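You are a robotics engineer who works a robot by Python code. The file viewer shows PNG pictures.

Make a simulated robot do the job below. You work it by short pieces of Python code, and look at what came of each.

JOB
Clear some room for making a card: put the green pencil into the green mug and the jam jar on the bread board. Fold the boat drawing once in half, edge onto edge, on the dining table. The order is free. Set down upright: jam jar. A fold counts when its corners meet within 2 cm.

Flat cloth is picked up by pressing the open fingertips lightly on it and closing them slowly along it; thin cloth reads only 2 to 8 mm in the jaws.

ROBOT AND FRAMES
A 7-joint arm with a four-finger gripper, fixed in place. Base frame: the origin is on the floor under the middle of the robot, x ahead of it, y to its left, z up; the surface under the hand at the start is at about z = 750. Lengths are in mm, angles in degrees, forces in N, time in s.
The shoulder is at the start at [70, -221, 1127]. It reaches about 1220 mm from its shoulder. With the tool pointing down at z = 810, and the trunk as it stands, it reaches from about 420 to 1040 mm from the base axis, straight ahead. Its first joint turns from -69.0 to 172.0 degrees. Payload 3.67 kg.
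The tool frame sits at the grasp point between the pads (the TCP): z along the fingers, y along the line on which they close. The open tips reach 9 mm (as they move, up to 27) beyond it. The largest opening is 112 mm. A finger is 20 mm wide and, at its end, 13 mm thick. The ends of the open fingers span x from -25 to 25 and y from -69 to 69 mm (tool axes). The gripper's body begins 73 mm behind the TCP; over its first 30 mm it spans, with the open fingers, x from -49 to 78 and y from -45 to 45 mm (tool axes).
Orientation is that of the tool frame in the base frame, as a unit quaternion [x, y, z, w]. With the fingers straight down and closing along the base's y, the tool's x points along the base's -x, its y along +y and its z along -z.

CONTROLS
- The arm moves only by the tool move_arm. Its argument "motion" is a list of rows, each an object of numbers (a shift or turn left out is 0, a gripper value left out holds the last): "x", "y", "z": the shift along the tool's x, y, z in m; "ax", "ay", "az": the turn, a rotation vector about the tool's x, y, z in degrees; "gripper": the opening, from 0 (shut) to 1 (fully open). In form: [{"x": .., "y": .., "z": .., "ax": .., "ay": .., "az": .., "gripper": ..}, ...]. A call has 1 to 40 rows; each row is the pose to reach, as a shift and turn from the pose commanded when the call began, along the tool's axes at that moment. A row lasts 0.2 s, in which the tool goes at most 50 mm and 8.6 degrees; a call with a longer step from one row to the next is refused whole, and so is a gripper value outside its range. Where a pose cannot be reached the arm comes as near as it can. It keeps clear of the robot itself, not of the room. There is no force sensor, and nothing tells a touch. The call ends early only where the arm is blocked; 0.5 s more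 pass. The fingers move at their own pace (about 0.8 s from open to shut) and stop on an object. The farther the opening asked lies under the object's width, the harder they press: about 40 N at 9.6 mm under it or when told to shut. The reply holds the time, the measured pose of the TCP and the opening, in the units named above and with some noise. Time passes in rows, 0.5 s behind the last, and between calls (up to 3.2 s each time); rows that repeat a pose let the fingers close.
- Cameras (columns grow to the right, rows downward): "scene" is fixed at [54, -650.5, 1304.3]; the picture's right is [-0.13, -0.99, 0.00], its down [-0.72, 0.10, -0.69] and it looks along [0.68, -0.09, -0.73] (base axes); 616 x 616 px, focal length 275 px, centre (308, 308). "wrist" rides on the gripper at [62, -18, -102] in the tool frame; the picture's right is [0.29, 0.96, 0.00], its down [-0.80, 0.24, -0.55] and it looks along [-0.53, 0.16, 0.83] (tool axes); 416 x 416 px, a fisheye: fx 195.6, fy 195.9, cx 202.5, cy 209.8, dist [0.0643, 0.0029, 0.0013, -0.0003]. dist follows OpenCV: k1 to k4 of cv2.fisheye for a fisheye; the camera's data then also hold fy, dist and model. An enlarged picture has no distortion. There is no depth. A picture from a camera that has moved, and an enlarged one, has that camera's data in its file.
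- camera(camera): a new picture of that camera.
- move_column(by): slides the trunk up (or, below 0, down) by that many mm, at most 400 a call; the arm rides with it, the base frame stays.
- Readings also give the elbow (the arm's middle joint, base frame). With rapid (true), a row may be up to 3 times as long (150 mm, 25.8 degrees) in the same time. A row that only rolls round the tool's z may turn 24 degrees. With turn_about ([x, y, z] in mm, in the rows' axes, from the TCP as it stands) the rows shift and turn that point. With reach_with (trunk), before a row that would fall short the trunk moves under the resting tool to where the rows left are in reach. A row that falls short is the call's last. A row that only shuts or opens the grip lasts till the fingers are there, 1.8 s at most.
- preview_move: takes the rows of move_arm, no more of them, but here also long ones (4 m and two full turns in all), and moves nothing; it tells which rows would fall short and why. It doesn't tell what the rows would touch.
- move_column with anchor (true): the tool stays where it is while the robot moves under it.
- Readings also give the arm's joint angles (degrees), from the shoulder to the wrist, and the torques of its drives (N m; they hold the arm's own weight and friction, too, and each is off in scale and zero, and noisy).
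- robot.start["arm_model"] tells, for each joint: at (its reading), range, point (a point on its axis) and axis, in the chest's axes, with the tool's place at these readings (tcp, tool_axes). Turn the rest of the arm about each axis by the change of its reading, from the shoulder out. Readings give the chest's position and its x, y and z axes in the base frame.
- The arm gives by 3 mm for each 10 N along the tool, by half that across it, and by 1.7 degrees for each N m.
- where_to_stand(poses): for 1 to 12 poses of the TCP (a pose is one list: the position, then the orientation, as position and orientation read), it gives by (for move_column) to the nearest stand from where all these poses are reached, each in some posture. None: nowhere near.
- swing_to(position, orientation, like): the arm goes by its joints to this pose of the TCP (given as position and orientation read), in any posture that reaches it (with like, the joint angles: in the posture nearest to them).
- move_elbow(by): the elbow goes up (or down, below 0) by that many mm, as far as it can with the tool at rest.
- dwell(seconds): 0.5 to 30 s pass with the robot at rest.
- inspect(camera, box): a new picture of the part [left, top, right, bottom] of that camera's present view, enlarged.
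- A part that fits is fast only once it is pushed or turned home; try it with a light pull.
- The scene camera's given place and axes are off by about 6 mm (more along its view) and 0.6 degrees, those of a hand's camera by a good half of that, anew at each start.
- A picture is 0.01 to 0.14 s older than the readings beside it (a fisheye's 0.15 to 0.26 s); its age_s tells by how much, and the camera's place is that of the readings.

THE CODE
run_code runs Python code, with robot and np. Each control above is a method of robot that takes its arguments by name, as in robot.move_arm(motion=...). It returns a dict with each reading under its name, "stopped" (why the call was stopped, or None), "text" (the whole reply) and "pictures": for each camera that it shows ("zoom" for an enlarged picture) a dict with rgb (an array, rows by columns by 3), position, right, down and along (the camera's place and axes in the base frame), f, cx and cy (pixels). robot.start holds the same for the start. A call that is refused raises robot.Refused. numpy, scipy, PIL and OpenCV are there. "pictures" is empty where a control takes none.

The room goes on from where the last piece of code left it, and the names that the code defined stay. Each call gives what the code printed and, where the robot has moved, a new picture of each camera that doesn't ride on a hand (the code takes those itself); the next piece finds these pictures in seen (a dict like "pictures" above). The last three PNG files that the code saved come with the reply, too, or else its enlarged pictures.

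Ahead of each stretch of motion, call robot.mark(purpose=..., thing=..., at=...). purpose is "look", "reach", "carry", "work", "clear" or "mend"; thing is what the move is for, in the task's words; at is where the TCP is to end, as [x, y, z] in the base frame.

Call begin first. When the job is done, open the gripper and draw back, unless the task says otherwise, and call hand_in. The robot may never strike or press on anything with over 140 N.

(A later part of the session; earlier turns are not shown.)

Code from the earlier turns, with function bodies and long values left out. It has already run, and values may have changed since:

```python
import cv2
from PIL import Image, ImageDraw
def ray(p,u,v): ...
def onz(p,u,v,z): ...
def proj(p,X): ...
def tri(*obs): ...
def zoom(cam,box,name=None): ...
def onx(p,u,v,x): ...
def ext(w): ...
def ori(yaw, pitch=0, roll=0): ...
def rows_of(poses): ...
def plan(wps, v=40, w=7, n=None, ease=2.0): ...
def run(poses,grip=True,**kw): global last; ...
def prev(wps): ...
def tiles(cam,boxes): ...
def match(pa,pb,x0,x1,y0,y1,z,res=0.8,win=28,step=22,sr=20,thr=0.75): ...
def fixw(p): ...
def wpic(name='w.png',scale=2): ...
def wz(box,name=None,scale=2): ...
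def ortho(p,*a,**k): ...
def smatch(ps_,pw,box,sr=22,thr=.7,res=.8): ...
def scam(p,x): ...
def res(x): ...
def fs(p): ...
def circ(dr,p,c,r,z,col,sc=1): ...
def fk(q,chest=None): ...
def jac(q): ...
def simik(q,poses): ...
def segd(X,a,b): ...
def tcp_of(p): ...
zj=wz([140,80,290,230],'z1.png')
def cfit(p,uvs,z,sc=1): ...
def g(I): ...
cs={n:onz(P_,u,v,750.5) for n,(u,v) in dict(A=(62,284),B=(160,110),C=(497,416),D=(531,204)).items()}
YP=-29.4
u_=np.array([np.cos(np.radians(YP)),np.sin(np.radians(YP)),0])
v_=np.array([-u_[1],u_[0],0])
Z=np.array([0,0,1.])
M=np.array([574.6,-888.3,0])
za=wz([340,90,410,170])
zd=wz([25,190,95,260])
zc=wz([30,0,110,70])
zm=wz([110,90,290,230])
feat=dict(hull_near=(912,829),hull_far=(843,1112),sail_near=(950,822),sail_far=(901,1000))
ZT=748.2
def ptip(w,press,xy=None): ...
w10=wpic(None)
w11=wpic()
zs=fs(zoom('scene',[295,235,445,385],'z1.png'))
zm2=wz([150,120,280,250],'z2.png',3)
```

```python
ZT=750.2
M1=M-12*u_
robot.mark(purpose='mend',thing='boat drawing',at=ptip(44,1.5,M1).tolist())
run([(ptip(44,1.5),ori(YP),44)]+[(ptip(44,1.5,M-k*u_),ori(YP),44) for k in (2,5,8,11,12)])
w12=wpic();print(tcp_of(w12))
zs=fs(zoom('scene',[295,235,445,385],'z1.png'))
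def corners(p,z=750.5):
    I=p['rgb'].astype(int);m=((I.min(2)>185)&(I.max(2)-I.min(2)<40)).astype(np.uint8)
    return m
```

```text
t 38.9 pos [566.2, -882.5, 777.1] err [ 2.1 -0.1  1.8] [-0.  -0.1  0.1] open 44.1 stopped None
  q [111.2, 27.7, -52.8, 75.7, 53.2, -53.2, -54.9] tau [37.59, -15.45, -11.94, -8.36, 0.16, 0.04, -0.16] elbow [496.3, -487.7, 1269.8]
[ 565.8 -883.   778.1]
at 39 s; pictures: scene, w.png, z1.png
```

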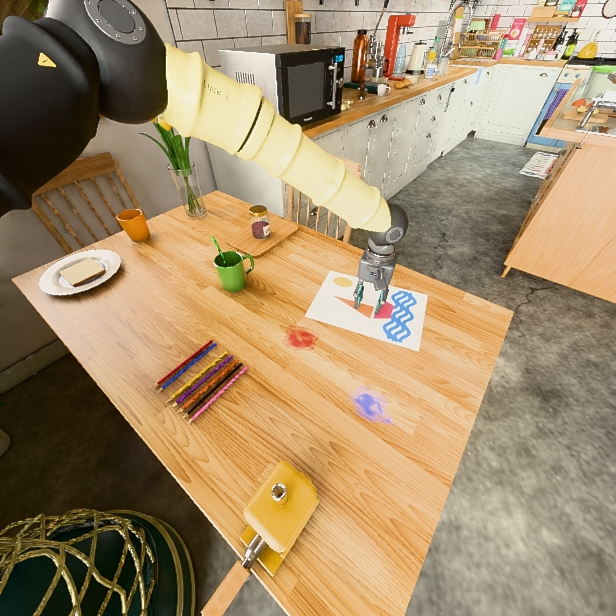

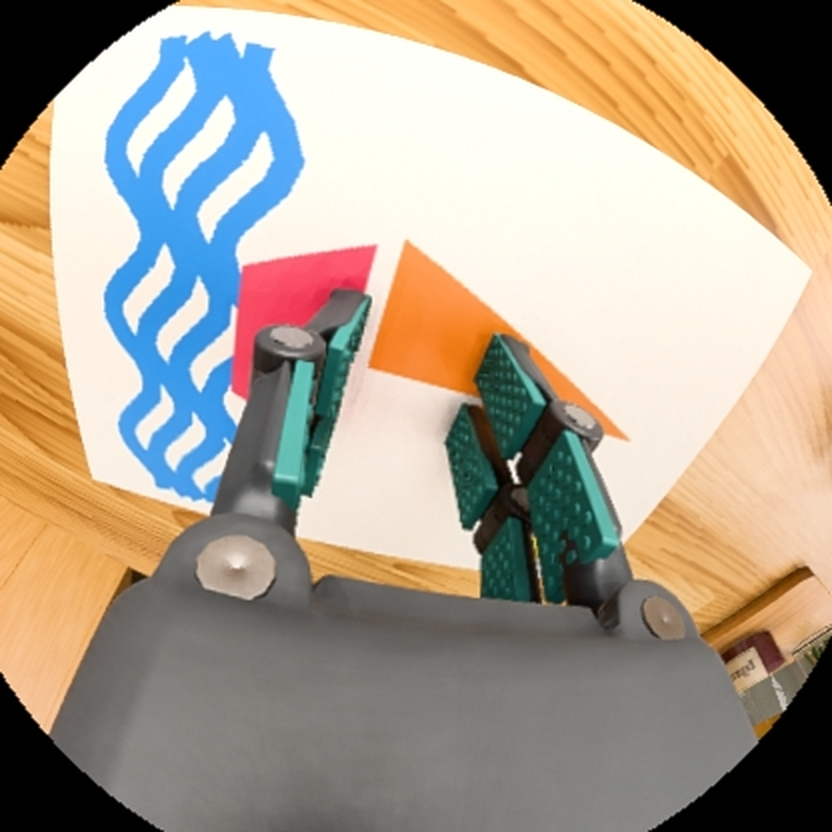

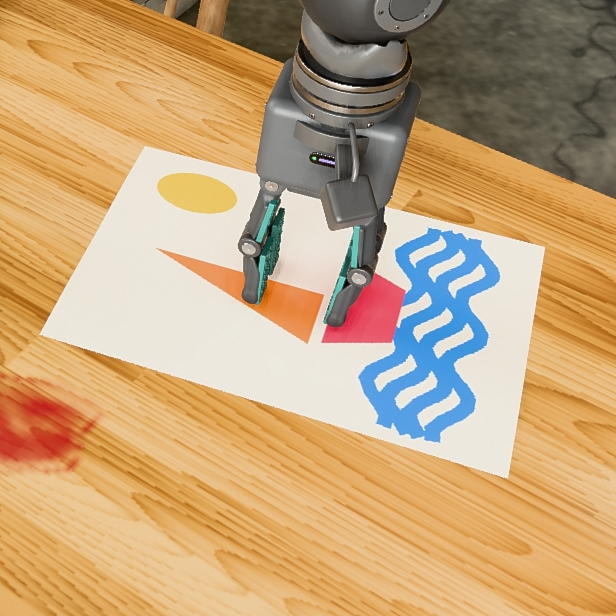

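```python
M=np.array([565.2,-883.0,0])
robot.mark(purpose='mend',thing='boat drawing',at=ptip(112,4).tolist())
ps=[(ptip(44,-3),ori(YP),44),(ptip(44,-4),ori(YP),70),(ptip(70,-4),ori(YP),95),(ptip(95,-4),ori(YP),112),(ptip(112,-3),ori(YP),112),(ptip(112,2),ori(YP),112),(ptip(112,4),ori(YP),112)]
run(ps)
robot.mark(purpose='work',thing='boat drawing',at=ptip(0,2).tolist())
run([(ptip(w,4),ori(YP),w) for w in (108.5,105,101.5,98)])
w13=wpic();print(tcp_of(w13))
zs=fs(zoom('scene',[295,235,445,385],'z1.png'))
```

```text
t 40.7 pos [565.8, -883.0, 759.7] err [0.6 0.  3.8] [-0.  -0.1  0.1] open 112.3 stopped None
  q [110.1, 28.5, -51.3, 75.0, 53.1, -52.1, -54.7] tau [38.71, -13.82, -10.96, -8.74, 0.4, 0.39, -0.16] elbow [493.0, -498.1, 1258.9]
t 41.7 pos [564.7, -883.3, 764.6] err [-0.5 -0.3  2.5] [-0.  -0.1  0.1] open 99.7 stopped None
  q [110.2, 28.1, -52.1, 75.1, 53.6, -52.9, -54.9] tau [37.89, -13.21, -11.04, -7.53, 0.16, 0.15, -0.19] elbow [493.5, -491.1, 1258.6]
[ 566.3 -882.5  766.4]
at 42 s; pictures: scene, w.png, z1.png
```

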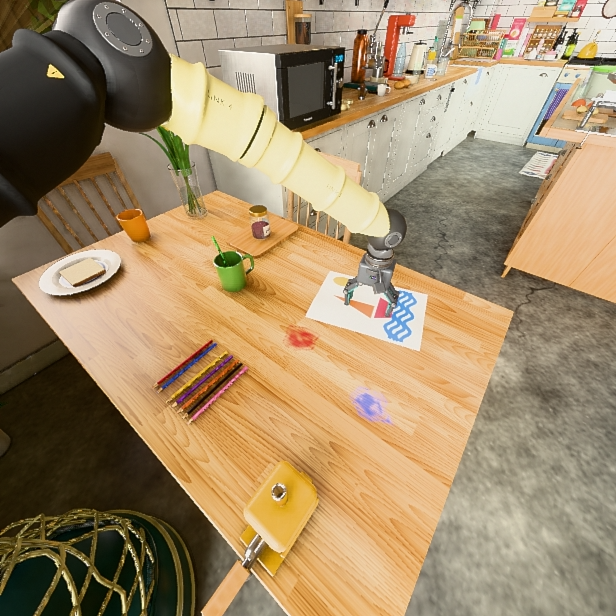

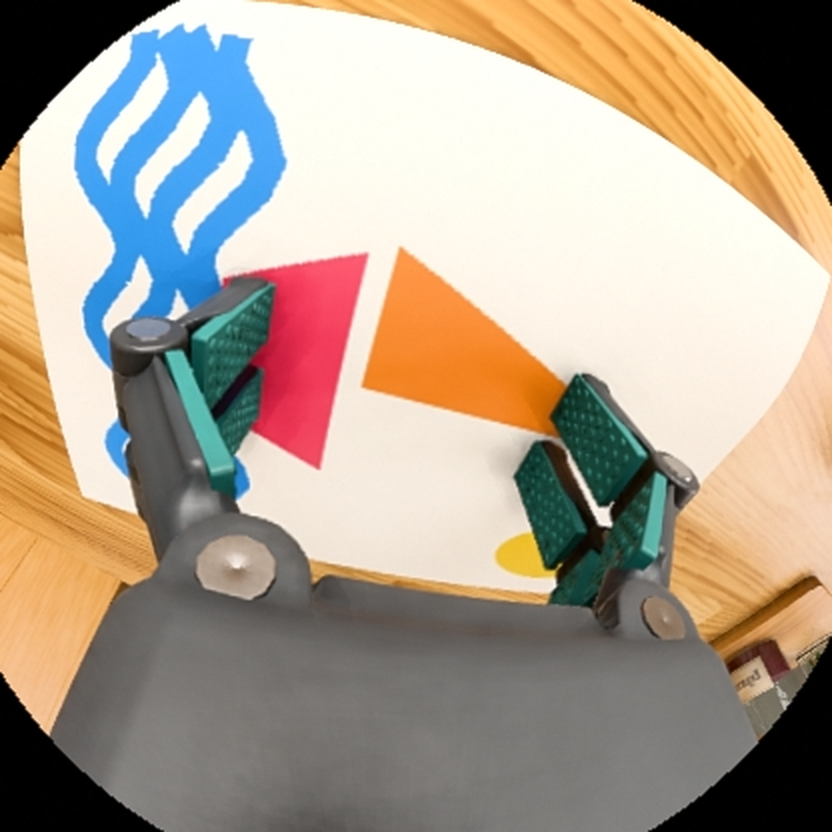

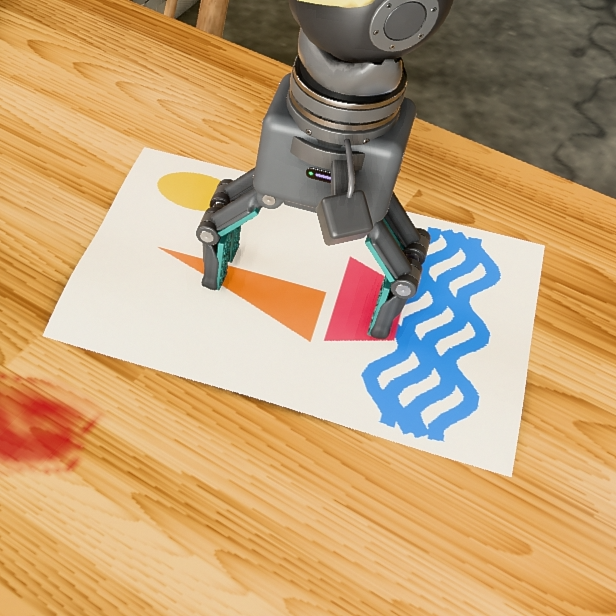

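```python
def uv(X): return np.array([(X-M)@u_,(X-M)@v_])
print({n:uv(onz(zs,u,v,750.5)) for n,(u,v) in dict(A=(43,336),B=(144,148),C=(512,475),D=(545,245)).items()})
a=fs(zoom('scene',[300,262,370,332]));b=fs(zoom('scene',[330,295,400,365]))
Image.fromarray(np.hstack([a['rgb'],b['rgb']])).save('z1.png')
zq=wz([60,0,400,300],'z2.png',3)
I=zs['rgb'][...,1].astype(float);I=cv2.GaussianBlur(I,(0,0),2)
Image.fromarray(np.clip((I-222)*12,0,255).astype(np.uint8)).save('z3.png')
```

```text
{'A': array([-105.4,  145.7]), 'B': array([101.3, 148.4]), 'C': array([-100.9, -150.1]), 'D': array([ 107.2, -147.5])}
at 42 s; pictures: z1.png, z2.png, z3.png
```

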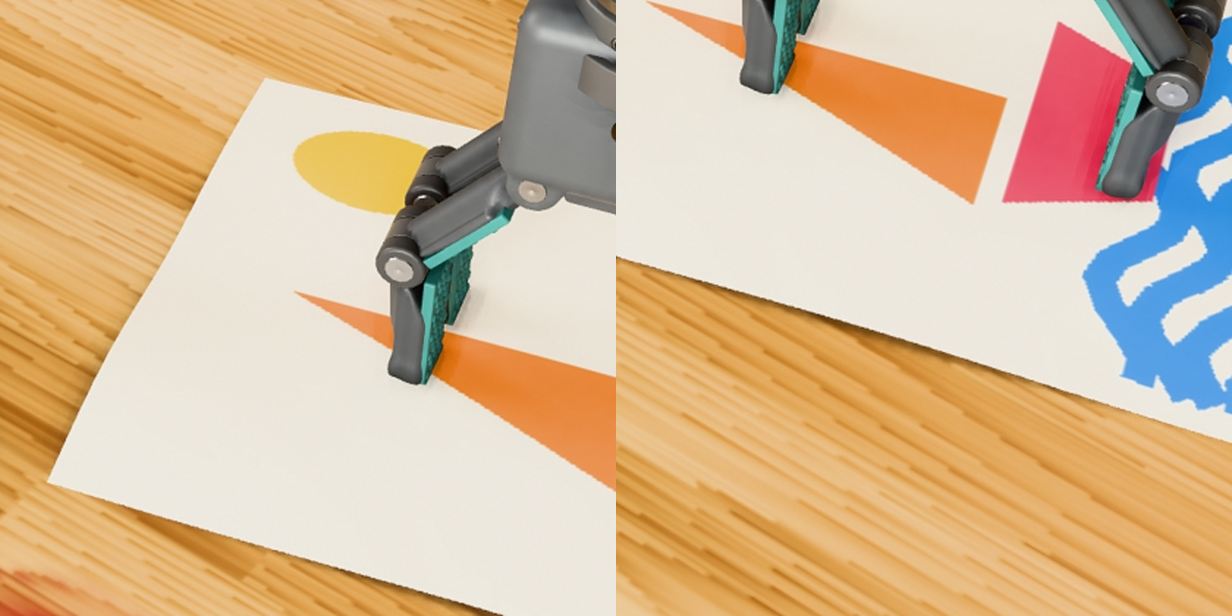

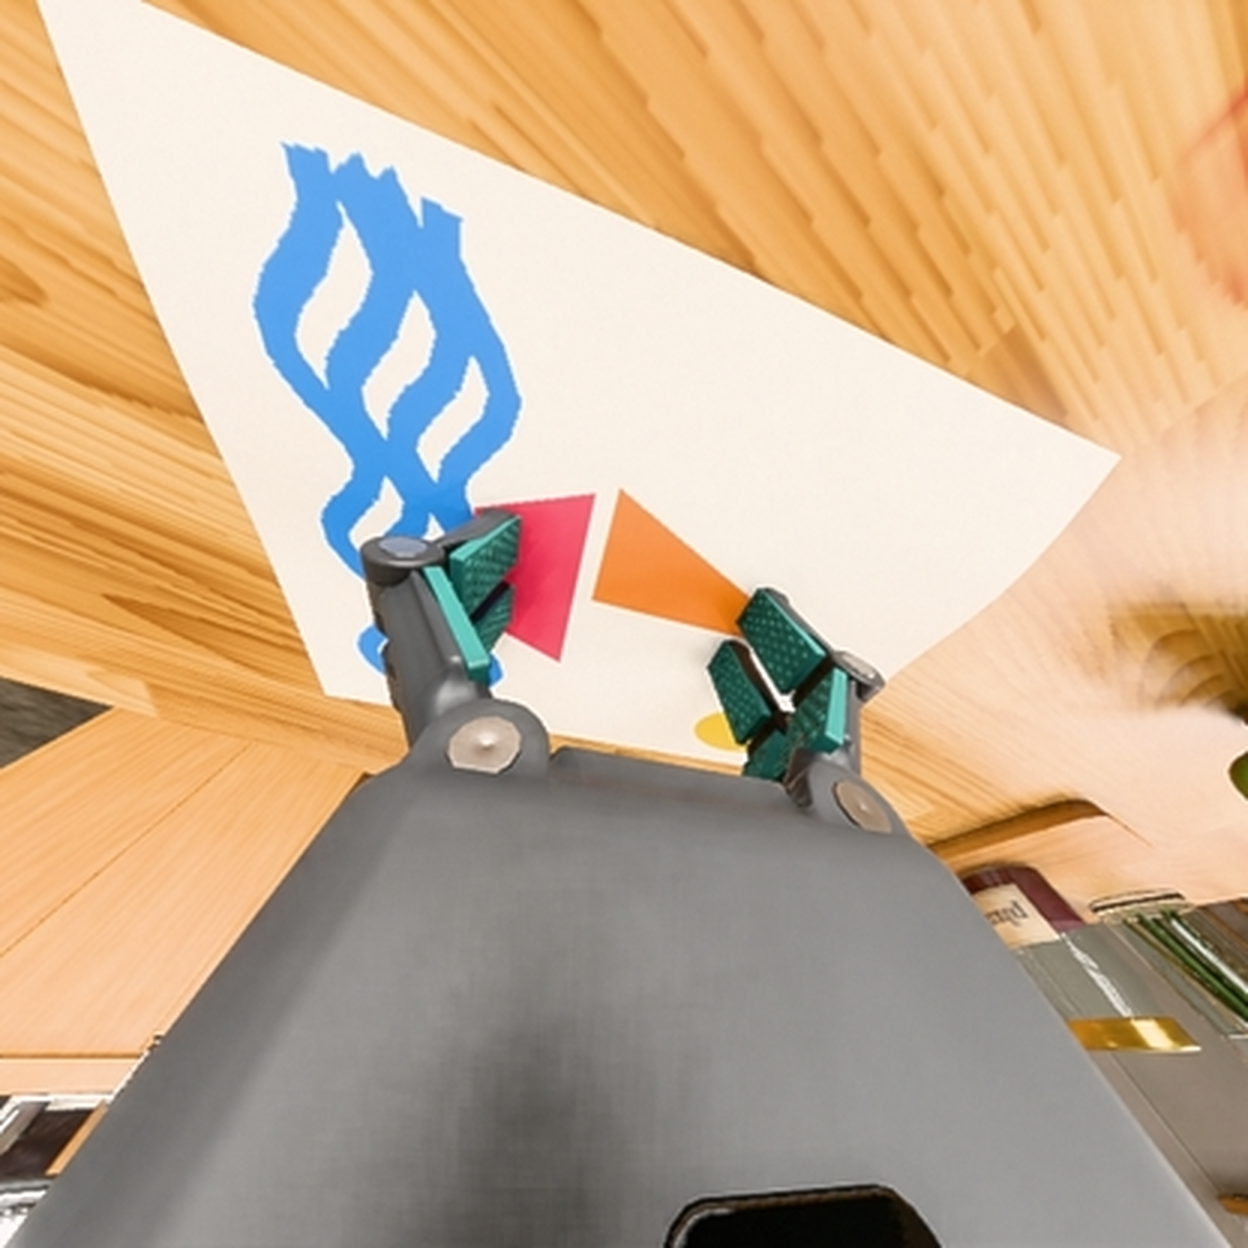

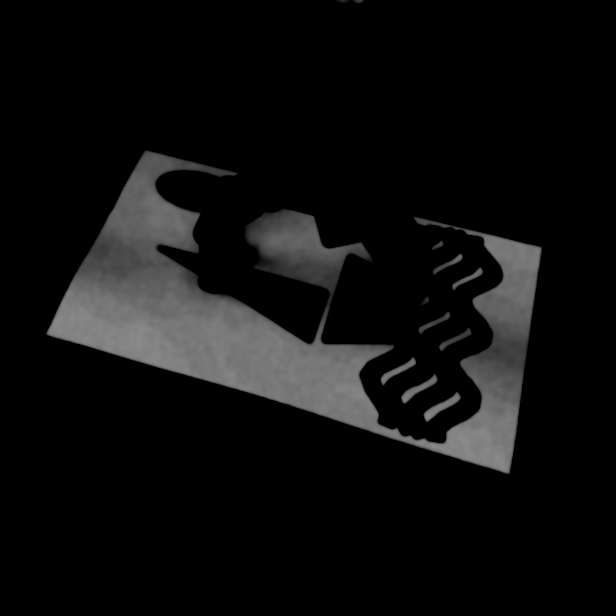

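```python
robot.mark(purpose='work',thing='boat drawing',at=ptip(0,2).tolist())
run([(ptip(99,6.5),ori(YP),98)]+[(ptip(w+3,7),ori(YP),w) for w in (94.5,91,87.5,84)])
w14=wpic();print(tcp_of(w14))
zs=fs(zoom('scene',[295,235,445,385],'z1.png'))
```

```text
t 43.1 pos [566.3, -882.4, 771.2] err [1.1 0.6 8.5] [-0.1 -0.1 -0.4] open 86.2 stopped None
  q [110.4, 27.9, -52.4, 75.1, 53.4, -53.3, -54.3] tau [32.79, -10.62, -9.91, -6.45, 0.11, 0.76, -0.17] elbow [496.3, -490.4, 1263.2]
[ 565.5 -881.6  770.1]
at 43 s; pictures: scene, w.png, z1.png
```

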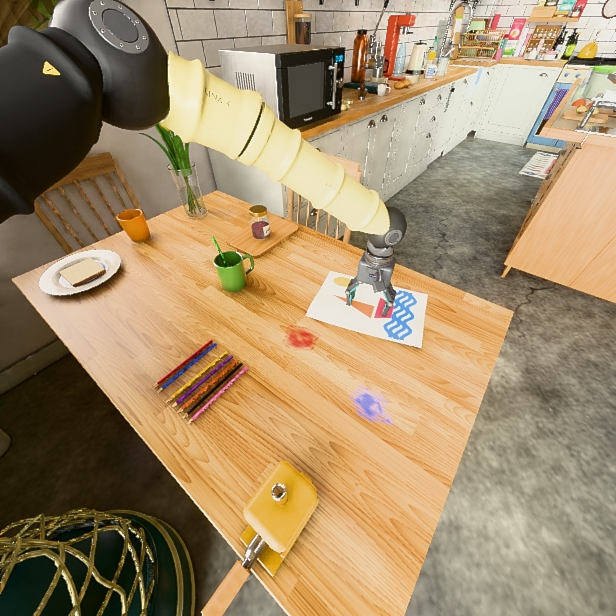

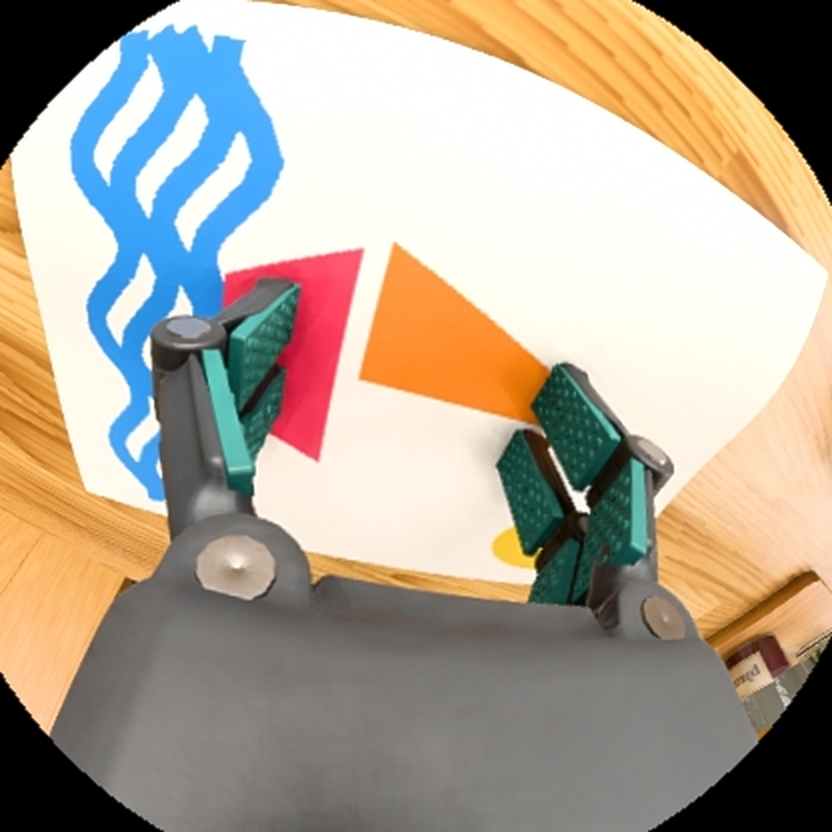

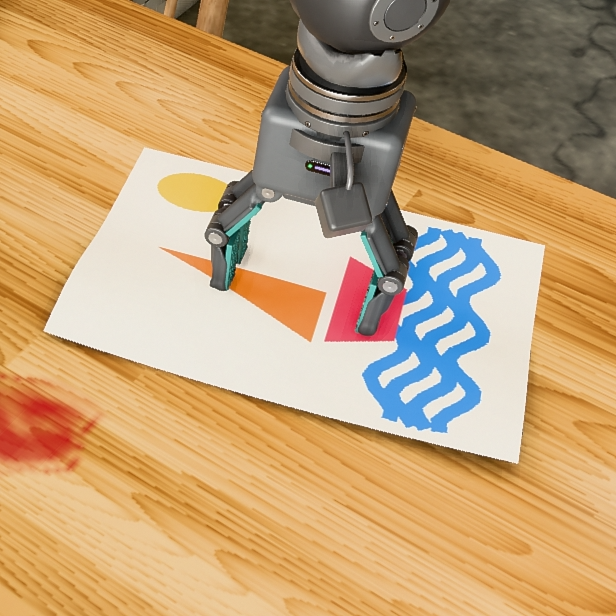

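```python
a=fs(zoom('scene',[300,262,370,332]));b=fs(zoom('scene',[365,285,435,355]))
Image.fromarray(np.hstack([a['rgb'],b['rgb']])).save('z1.png')
za=wz([300,90,416,270],None);zc=wz([0,0,130,260],None)
Image.fromarray(np.hstack([zc['rgb'],za['rgb']])).resize((1664,832),Image.LANCZOS).save('z2.png')
def shade(p,name):
    I=p['rgb'][...,1].astype(float);I=cv2.GaussianBlur(I,(0,0),1.5);m=(p['rgb'].min(2)>170)
    lo,hi=np.percentile(I[m],[8,99.5]);Image.fromarray(np.clip((I-lo)/(hi-lo)*255,0,255).astype(np.uint8)).resize((832,832)).save(name)
shade(zs,'z3.png')
```

```text
at 43 s; pictures: z1.png, z2.png, z3.png
```

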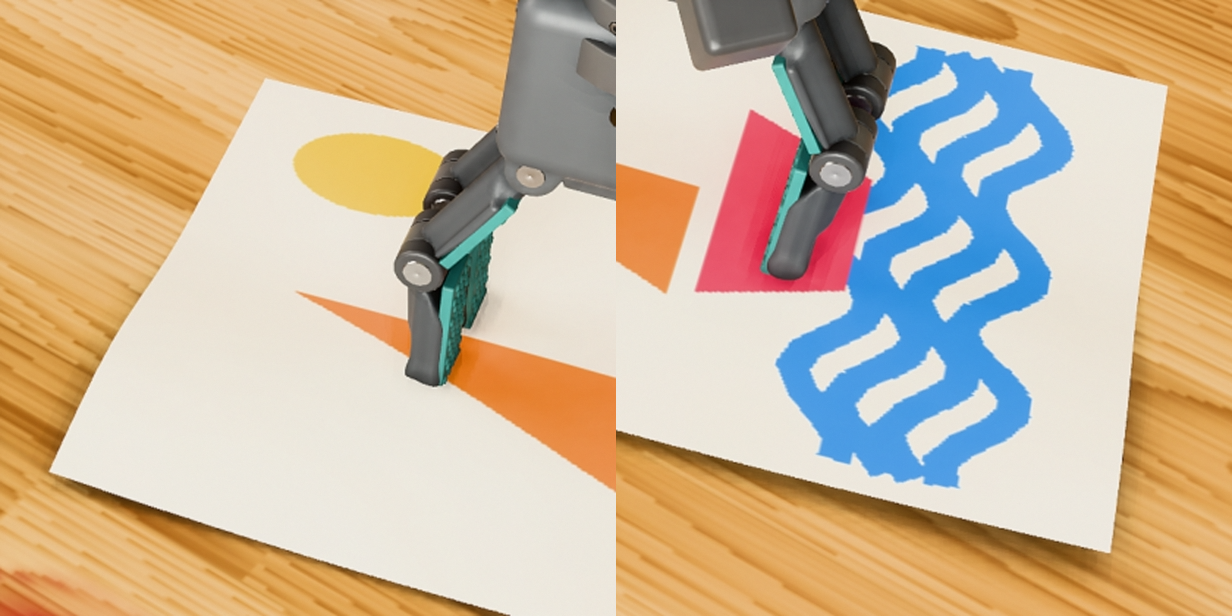

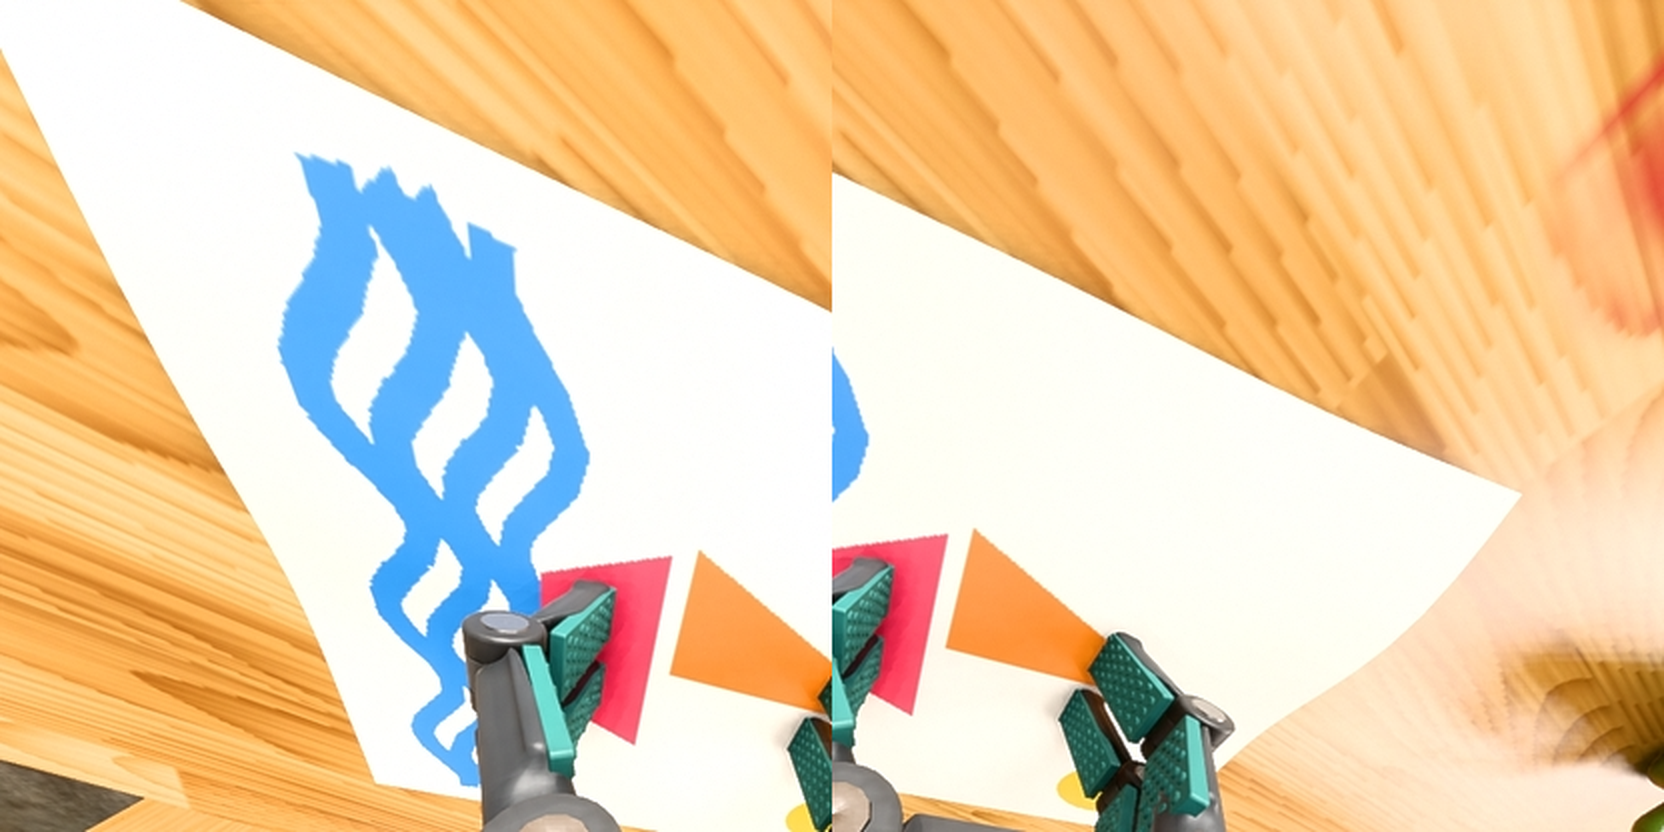

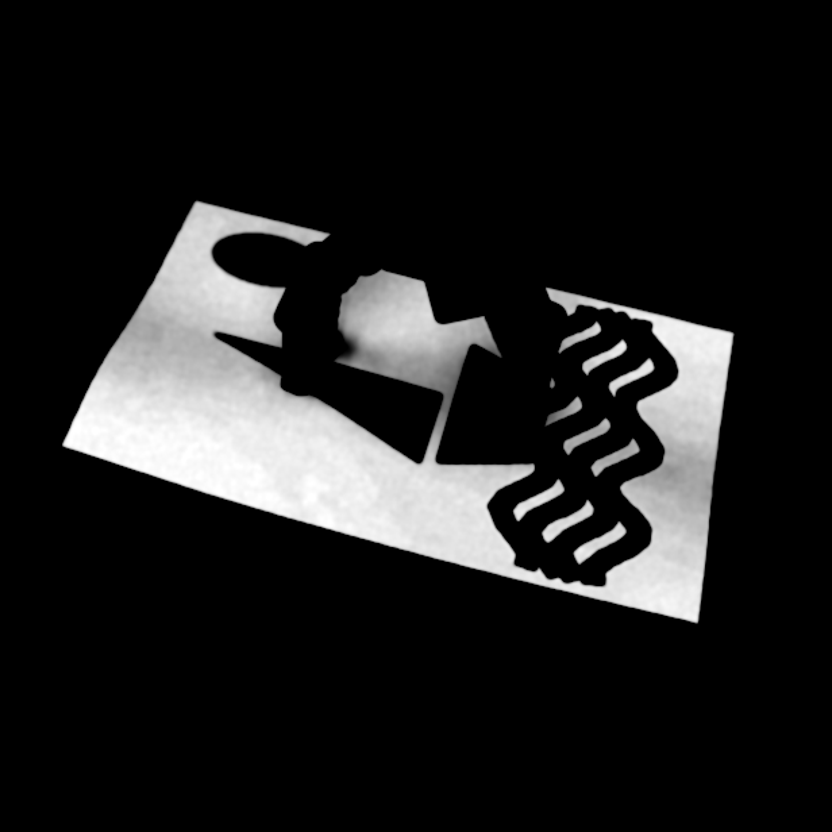

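```python
zs1=fs(zoom('scene',[330,270,400,340],'z1.png'))
zw1=wz([100,90,300,260],'z2.png',3)
zw2=wz([0,0,416,330],'z3.png',3)
```

```text
at 43 s; pictures: z1.png, z2.png, z3.png
```

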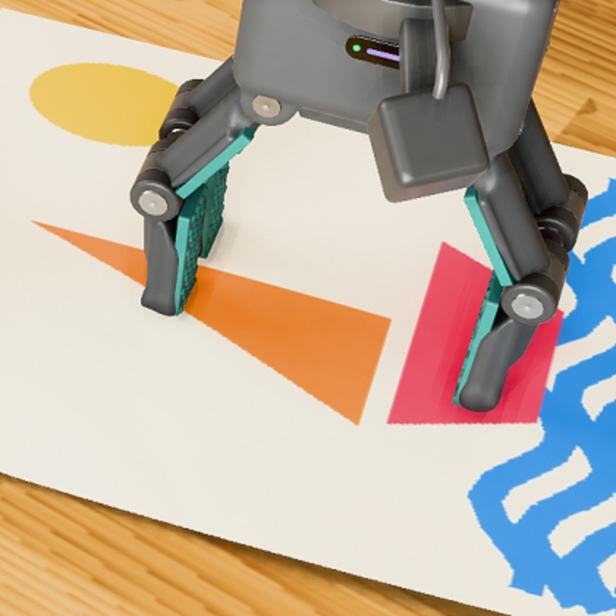

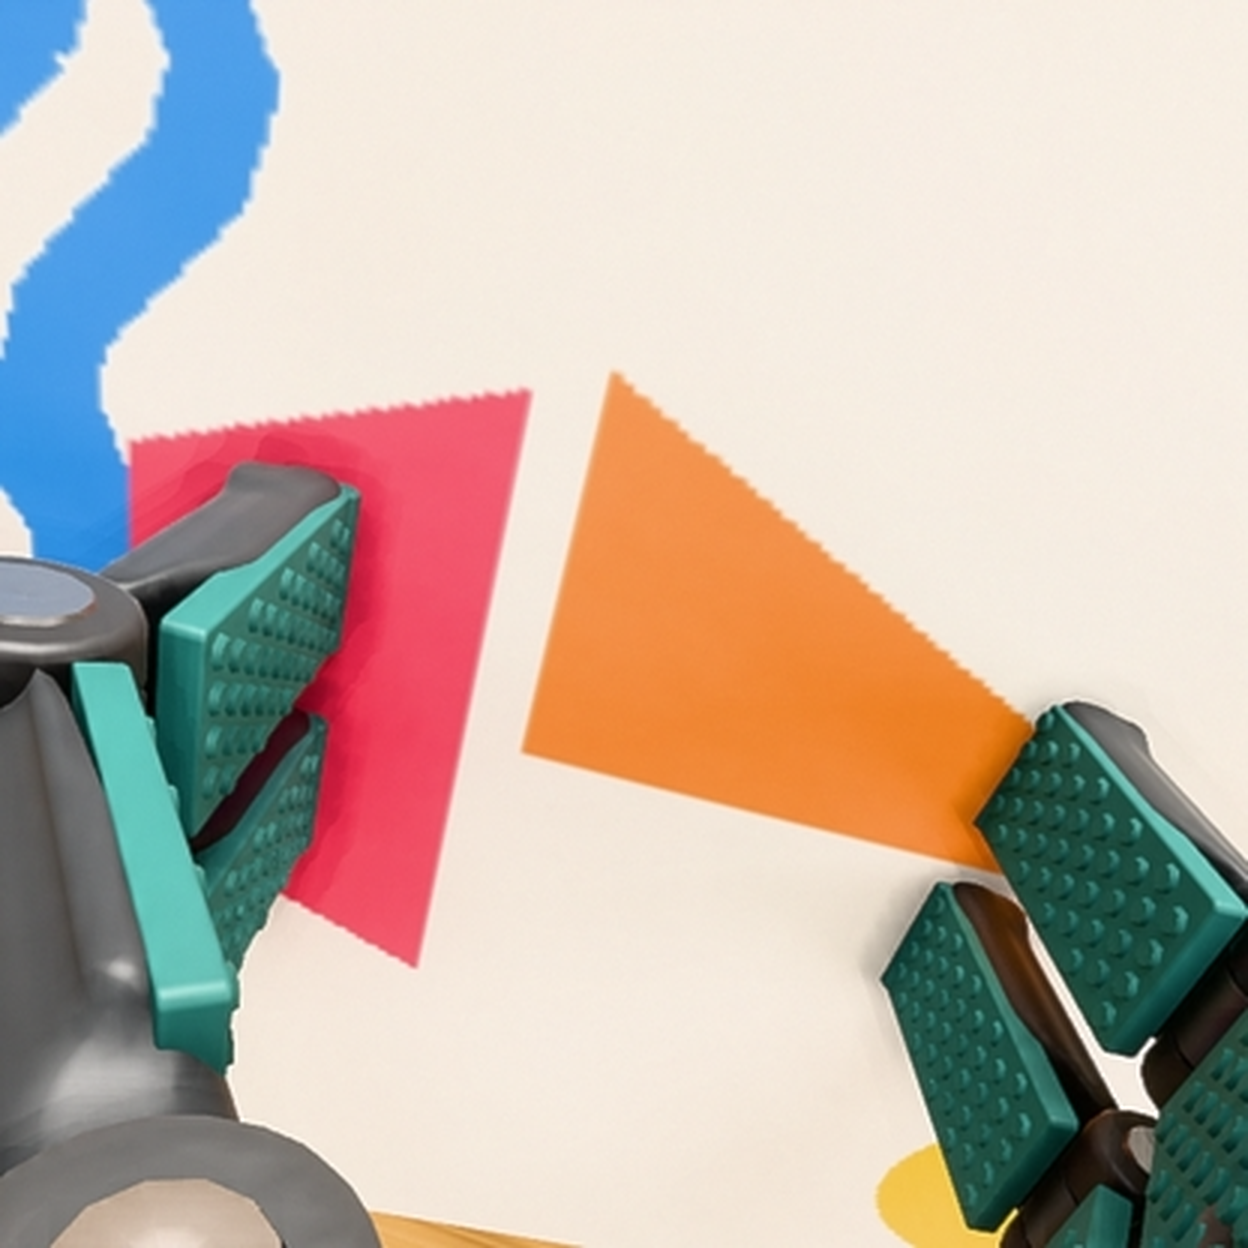

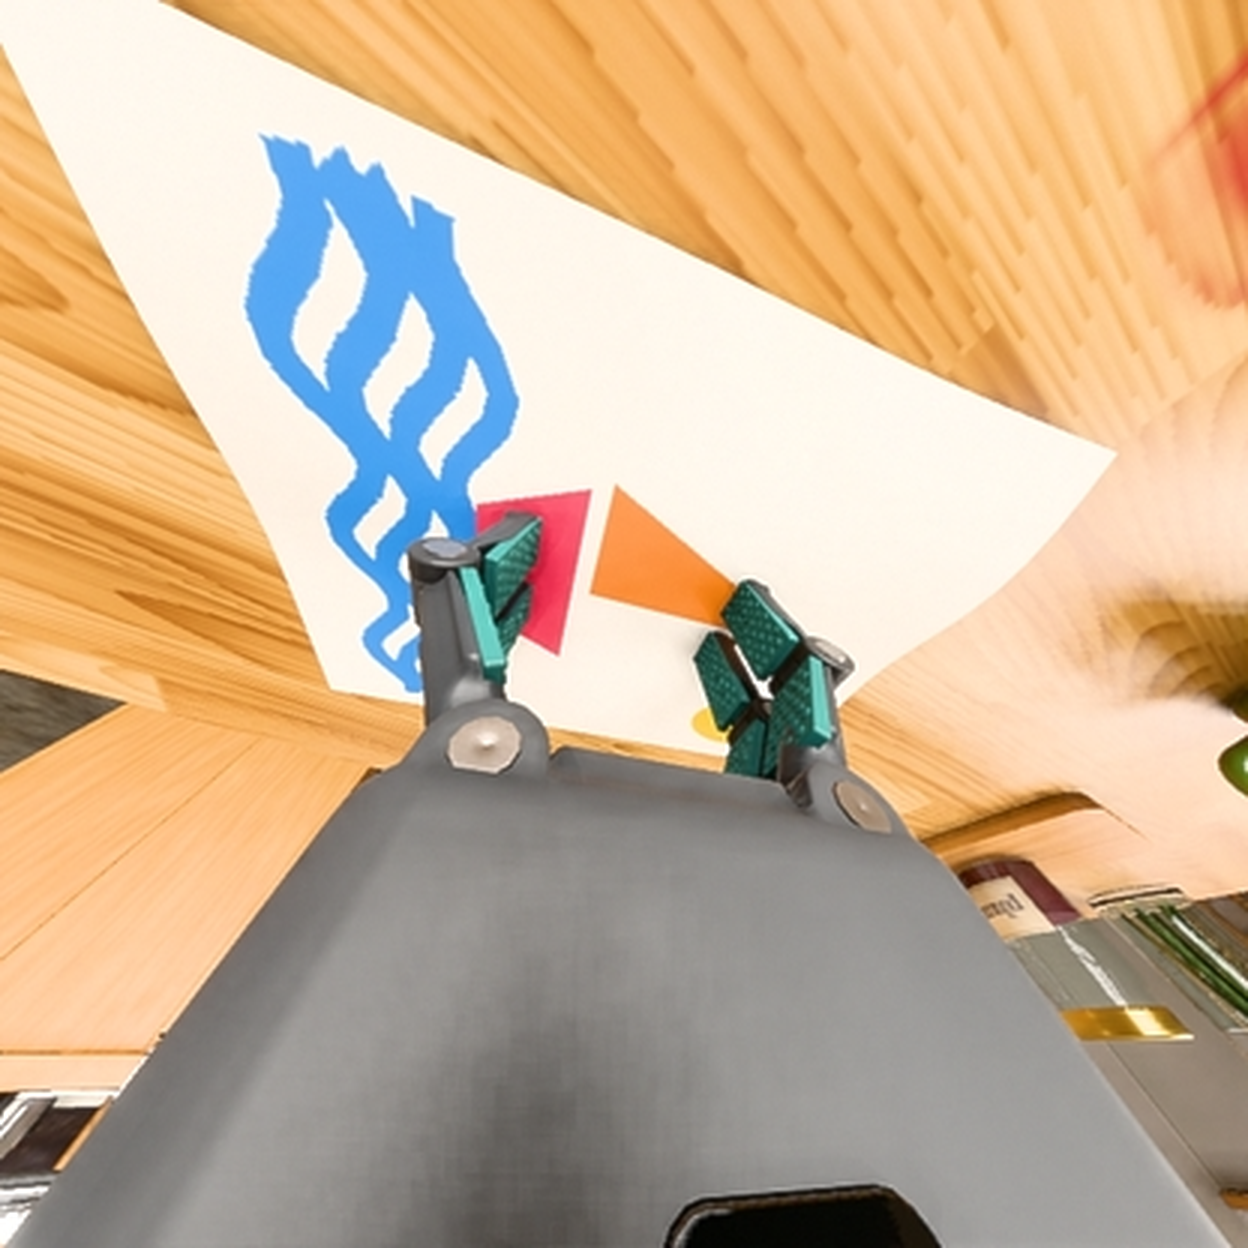

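```python
def T(n,*o):
    X,e=tri(*o);print(n,'u,v',uv(X),'z',round(X[2],1),e);return X
T('hull near',(zs1,387.5,423),(zw1,532/3,390/3))
T('hull far',(zs1,443,241),(zw1,417/3,968/3))
T('sail near',(zs1,359,425),(zw1,613/3,371/3))
T('sail far',(zs1,390.5,319),(zw1,522/3,751/3))
T('hull near low',(zs1,537,423),(zw1,131/3,441/3))
T('A',(a,50,471),(zw2,1117/3,455/3))
T('D',(b,1167-616,86),(zw2,331/3,688/3))
T('wave',(b,959-616,487),(zw2,260/3,134/3))
```

```text
hull near u,v [-41.6 -25. ] z 752.2 [0.1, 0.1]
hull far u,v [ 36.5 -23.7] z 757.5 [0.2, 0.2]
sail near u,v [-45.8 -17.3] z 752.3 [0.1, 0.1]
sail far u,v [ -0.1 -16.4] z 753.7 [0.3, 0.3]
hull near low u,v [-23.8 -66.5] z 751.2 [0.3, 0.3]
A u,v [-103.3  145.9] z 753.3 [0.1, 0.1]
D u,v [ 107.5 -147.7] z 748.6 [0.9, 0.9]
wave u,v [ -91.  -109.3] z 758.3 [0.3, 0.3]
at 43 s; pictures: none, as the robot has not moved
```

```python
import sys
def trace(p,P0,P1,half=14,n=200):
    I=p['rgb'].astype(np.float32);B=cv2.GaussianBlur(I[...,2],(0,0),1.0)
    P0=np.array(P0,float);P1=np.array(P1,float);t=(P1-P0)/np.linalg.norm(P1-P0);nn=np.array([-t[1],t[0]])
    out=[]
    for s in np.linspace(.01,.99,n):
        ks=np.arange(-half,half,.1);pts=P0+(P1-P0)*s+ks[:,None]*nn
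        v=cv2.remap(B,pts[:,0].astype(np.float32)[None]-.5,pts[:,1].astype(np.float32)[None]-.5,cv2.INTER_LINEAR)[0]
        g=np.abs(np.gradient(cv2.GaussianBlur(v[None],(0,0),5)[0]));i=g.argmax();w=g[max(i-12,0):i+13]
        out.append((s,(ks[max(i-12,0):i+13]*w).sum()/w.sum()))
    return np.array(out)
def plot(curves,name):
    im=Image.new('RGB',(1200,300*len(curves)),'white');dr=ImageDraw.Draw(im)
    for k,c in enumerate(curves):
        lo,hi=c[:,1].min(),c[:,1].max()
        for s in np.arange(0,1.01,.1): dr.line([(s*1200,k*300),(s*1200,k*300+300)],fill='#ddd')
        dr.line([(s*1200,k*300+285-(y-lo)/(hi-lo)*270) for s,y in c],fill='black')
    im.save(name)
zn=fs(zoom('scene',[300,270,430,400]))
Pn0=proj(zn,onz(zs,44,332,750));Pn1=proj(zn,onz(zs,518,463,750))
plot([trace(a,(50,471),(265,79),22),trace(b,(1110-616,552),(1167-616,86),16),trace(zn,Pn0,Pn1,16)],'z1.png')
```

```text
at 43 s; pictures: z1.png
```

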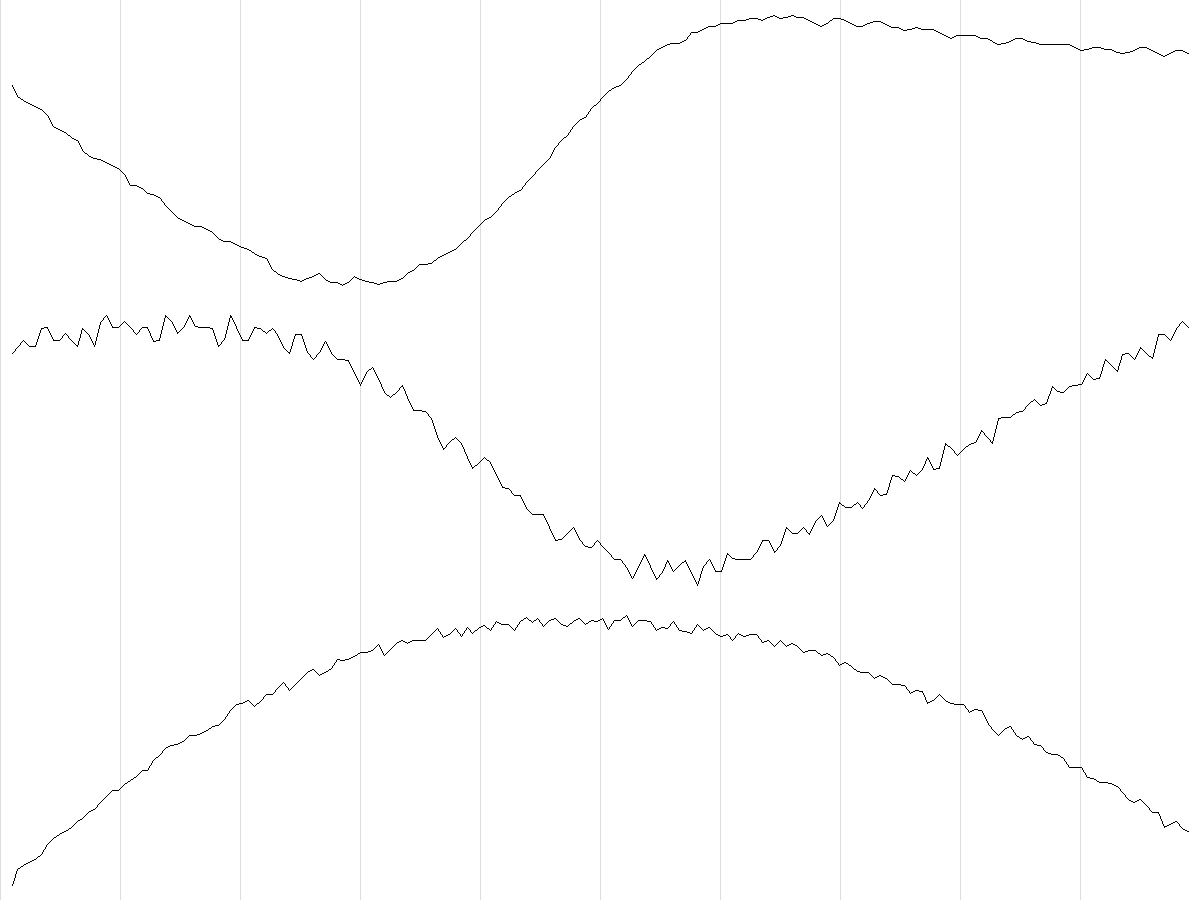

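```python
E0=M-76*u_
robot.mark(purpose='mend',thing='boat drawing',at=ptip(112,1.5,E0).tolist())
ps=[(ptip(86,2),ori(YP),87),(ptip(86,-8),ori(YP),87),(ptip(86,-14,M-12*u_),ori(YP),95),(ptip(95,-14,M-38*u_),ori(YP),106),(ptip(106,-13,M-62*u_),ori(YP),112),(ptip(112,-12,M-74*u_),ori(YP),112),(ptip(112,-8,E0),ori(YP),112)]
run(ps)
w15=wpic();print(tcp_of(w15))
zs=fs(zoom('scene',[295,235,445,385],'z1.png'))
```

```text
t 44.8 pos [499.8, -845.5, 767.8] err [ 0.8  0.2 -0.1] [ 0.1 -0.1 -0. ] open 112.0 stopped None
  q [116.7, 27.1, -52.6, 88.3, 54.6, -46.2, -62.9] tau [37.88, -19.38, -13.68, -9.89, 0.26, 0.13, -0.04] elbow [480.6, -485.2, 1307.0]
[ 499.6 -845.9  768.2]
at 45 s; pictures: scene, w.png, z1.png
```

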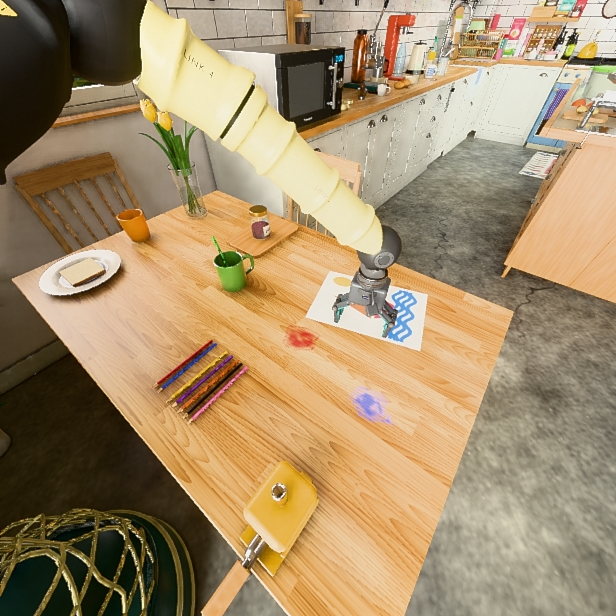

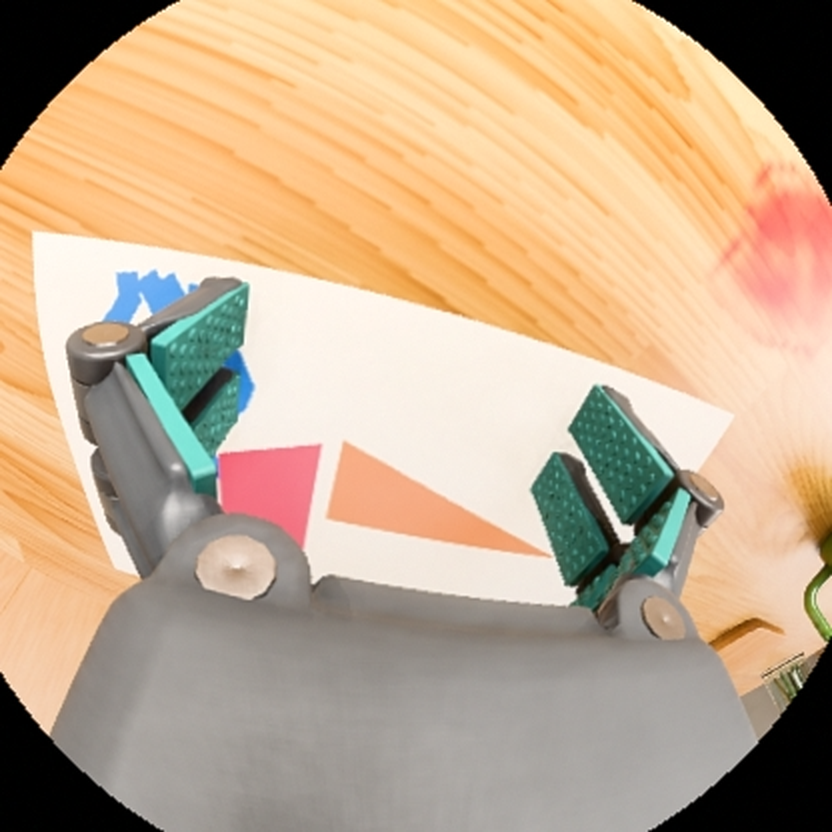

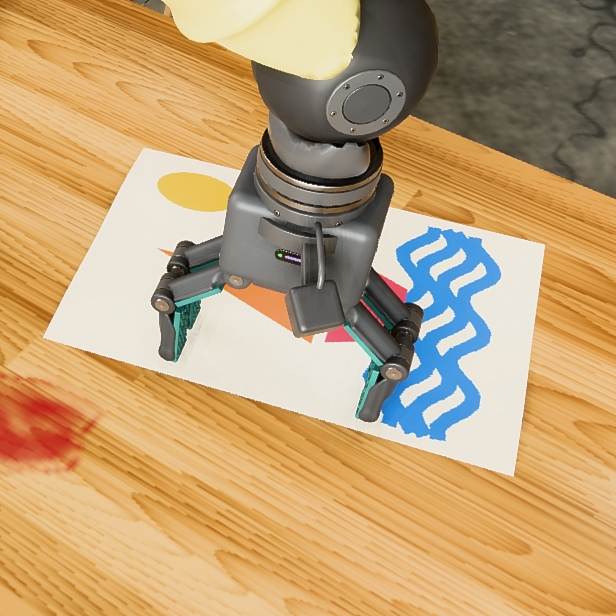

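```python
cs={n:onz(zs,u,v,750) for n,(u,v) in dict(A=(43,338),B=(143,148),C=(514,476),D=(545,244)).items()}
print({n:uv(X) for n,X in cs.items()})
print(uv(onz(w15,735/2,415/2,749.3)),uv(onz(w15,32/2,232/2,749.3)))
ang=np.degrees(np.arctan2(*((cs['B']+cs['D'])-(cs['A']+cs['C']))[1::-1]));ang2=np.degrees(np.arctan2(*((cs['B']+cs['A'])-(cs['D']+cs['C']))[1::-1]))-90
print(ang,ang2)
YP=(ang+ang2)/2
u_=np.array([np.cos(np.radians(YP)),np.sin(np.radians(YP)),0]);v_=np.array([-u_[1],u_[0],0])
M=sum(cs.values())/4;M[2]=0;E0=M-77*u_-0.7*u_;print(M,E0)
robot.mark(purpose='work',thing='boat drawing',at=ptip(0,2,E0).tolist())
run([(ptip(112,-2,E0),ori(YP),112),(ptip(112,1.8,E0),ori(YP),112),(ptip(112,1.8,E0),ori(YP),112)]+[(ptip(w+1,1.8,E0),ori(YP),w) for w in (108.5,105,101.5,98)])
w16=wpic();print(tcp_of(w16))
zs=fs(zoom('scene',[295,235,445,385],'z1.png'))
```

```text
{'A': array([-106.6,  145.2]), 'B': array([101.6, 149.3]), 'C': array([-100.8, -151.4]), 'D': array([ 108.9, -147.5])}
[-106.3  142.5] [-101.3 -148.9]
-28.3040474525225 -28.14054564911868
[ 565.3 -884.4    0. ] [ 496.9 -847.6    0. ]
t 46.5 pos [496.8, -847.7, 766.7] err [-0.1 -0.1  2.8] [ 0.   0.1 -0.1] open 99.2 stopped None
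  q [116.1, 27.2, -52.7, 88.1, 55.0, -46.3, -64.3] tau [36.59, -18.04, -11.37, -7.7, 0.36, 0.15, -0.09] elbow [480.3, -486.0, 1301.5]
[ 496.4 -848.3  765. ]
at 47 s; pictures: scene, w.png, z1.png
```

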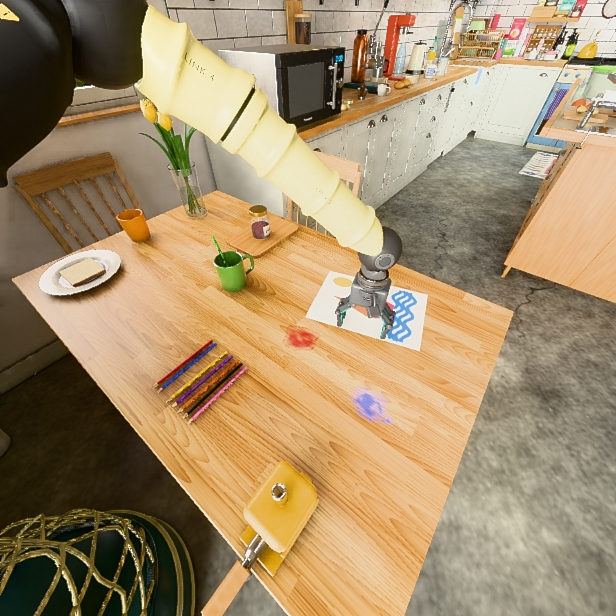

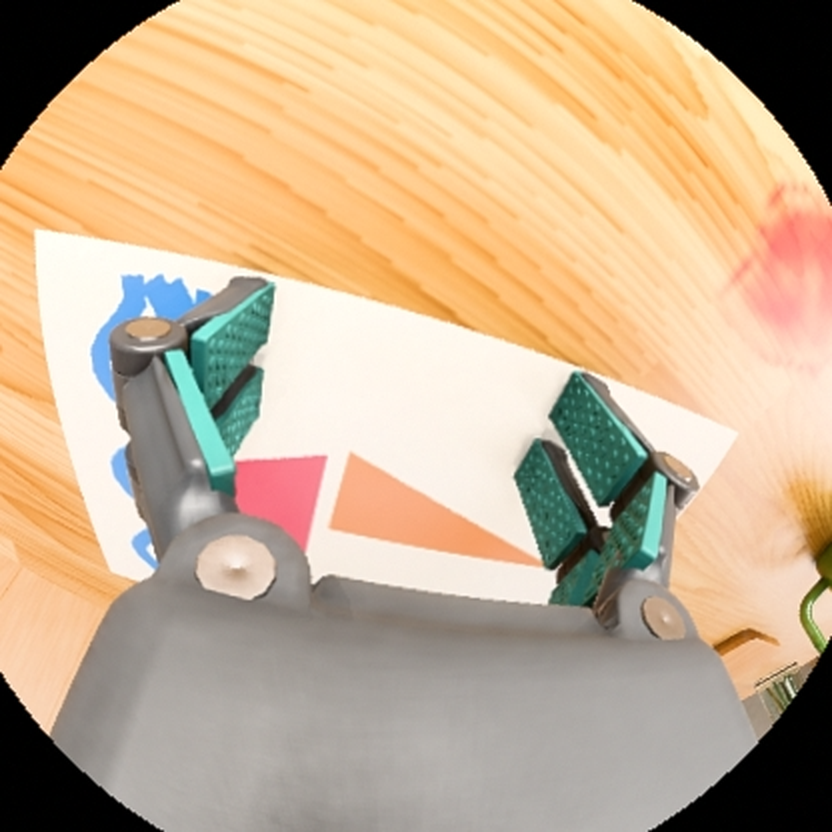

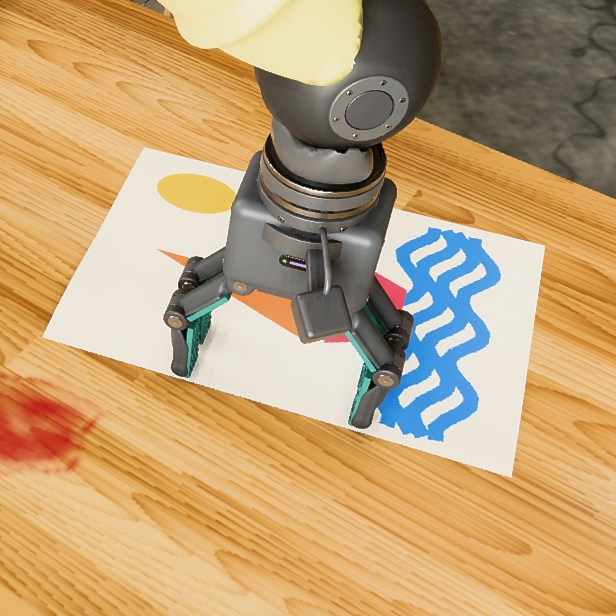

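```python
run([(ptip(99,7,E0),ori(YP),98)]+[(ptip(w+3,7.5,E0),ori(YP),w) for w in (94.5,91,87.5,84)])
w17=wpic();print(tcp_of(w17))
zs=fs(zoom('scene',[295,235,445,385],'z1.png'))
```

```text
t 48.0 pos [496.9, -847.4, 770.9] err [0.  0.2 8.7] [-0.3 -0.2  0.1] open 86.5 stopped None
  q [116.5, 27.2, -52.8, 88.2, 54.8, -46.1, -64.4] tau [32.09, -15.12, -7.65, -5.76, 0.56, 0.49, 0.01] elbow [482.9, -487.4, 1307.7]
[ 496.7 -847.7  769.8]
at 48 s; pictures: scene, w.png, z1.png
```

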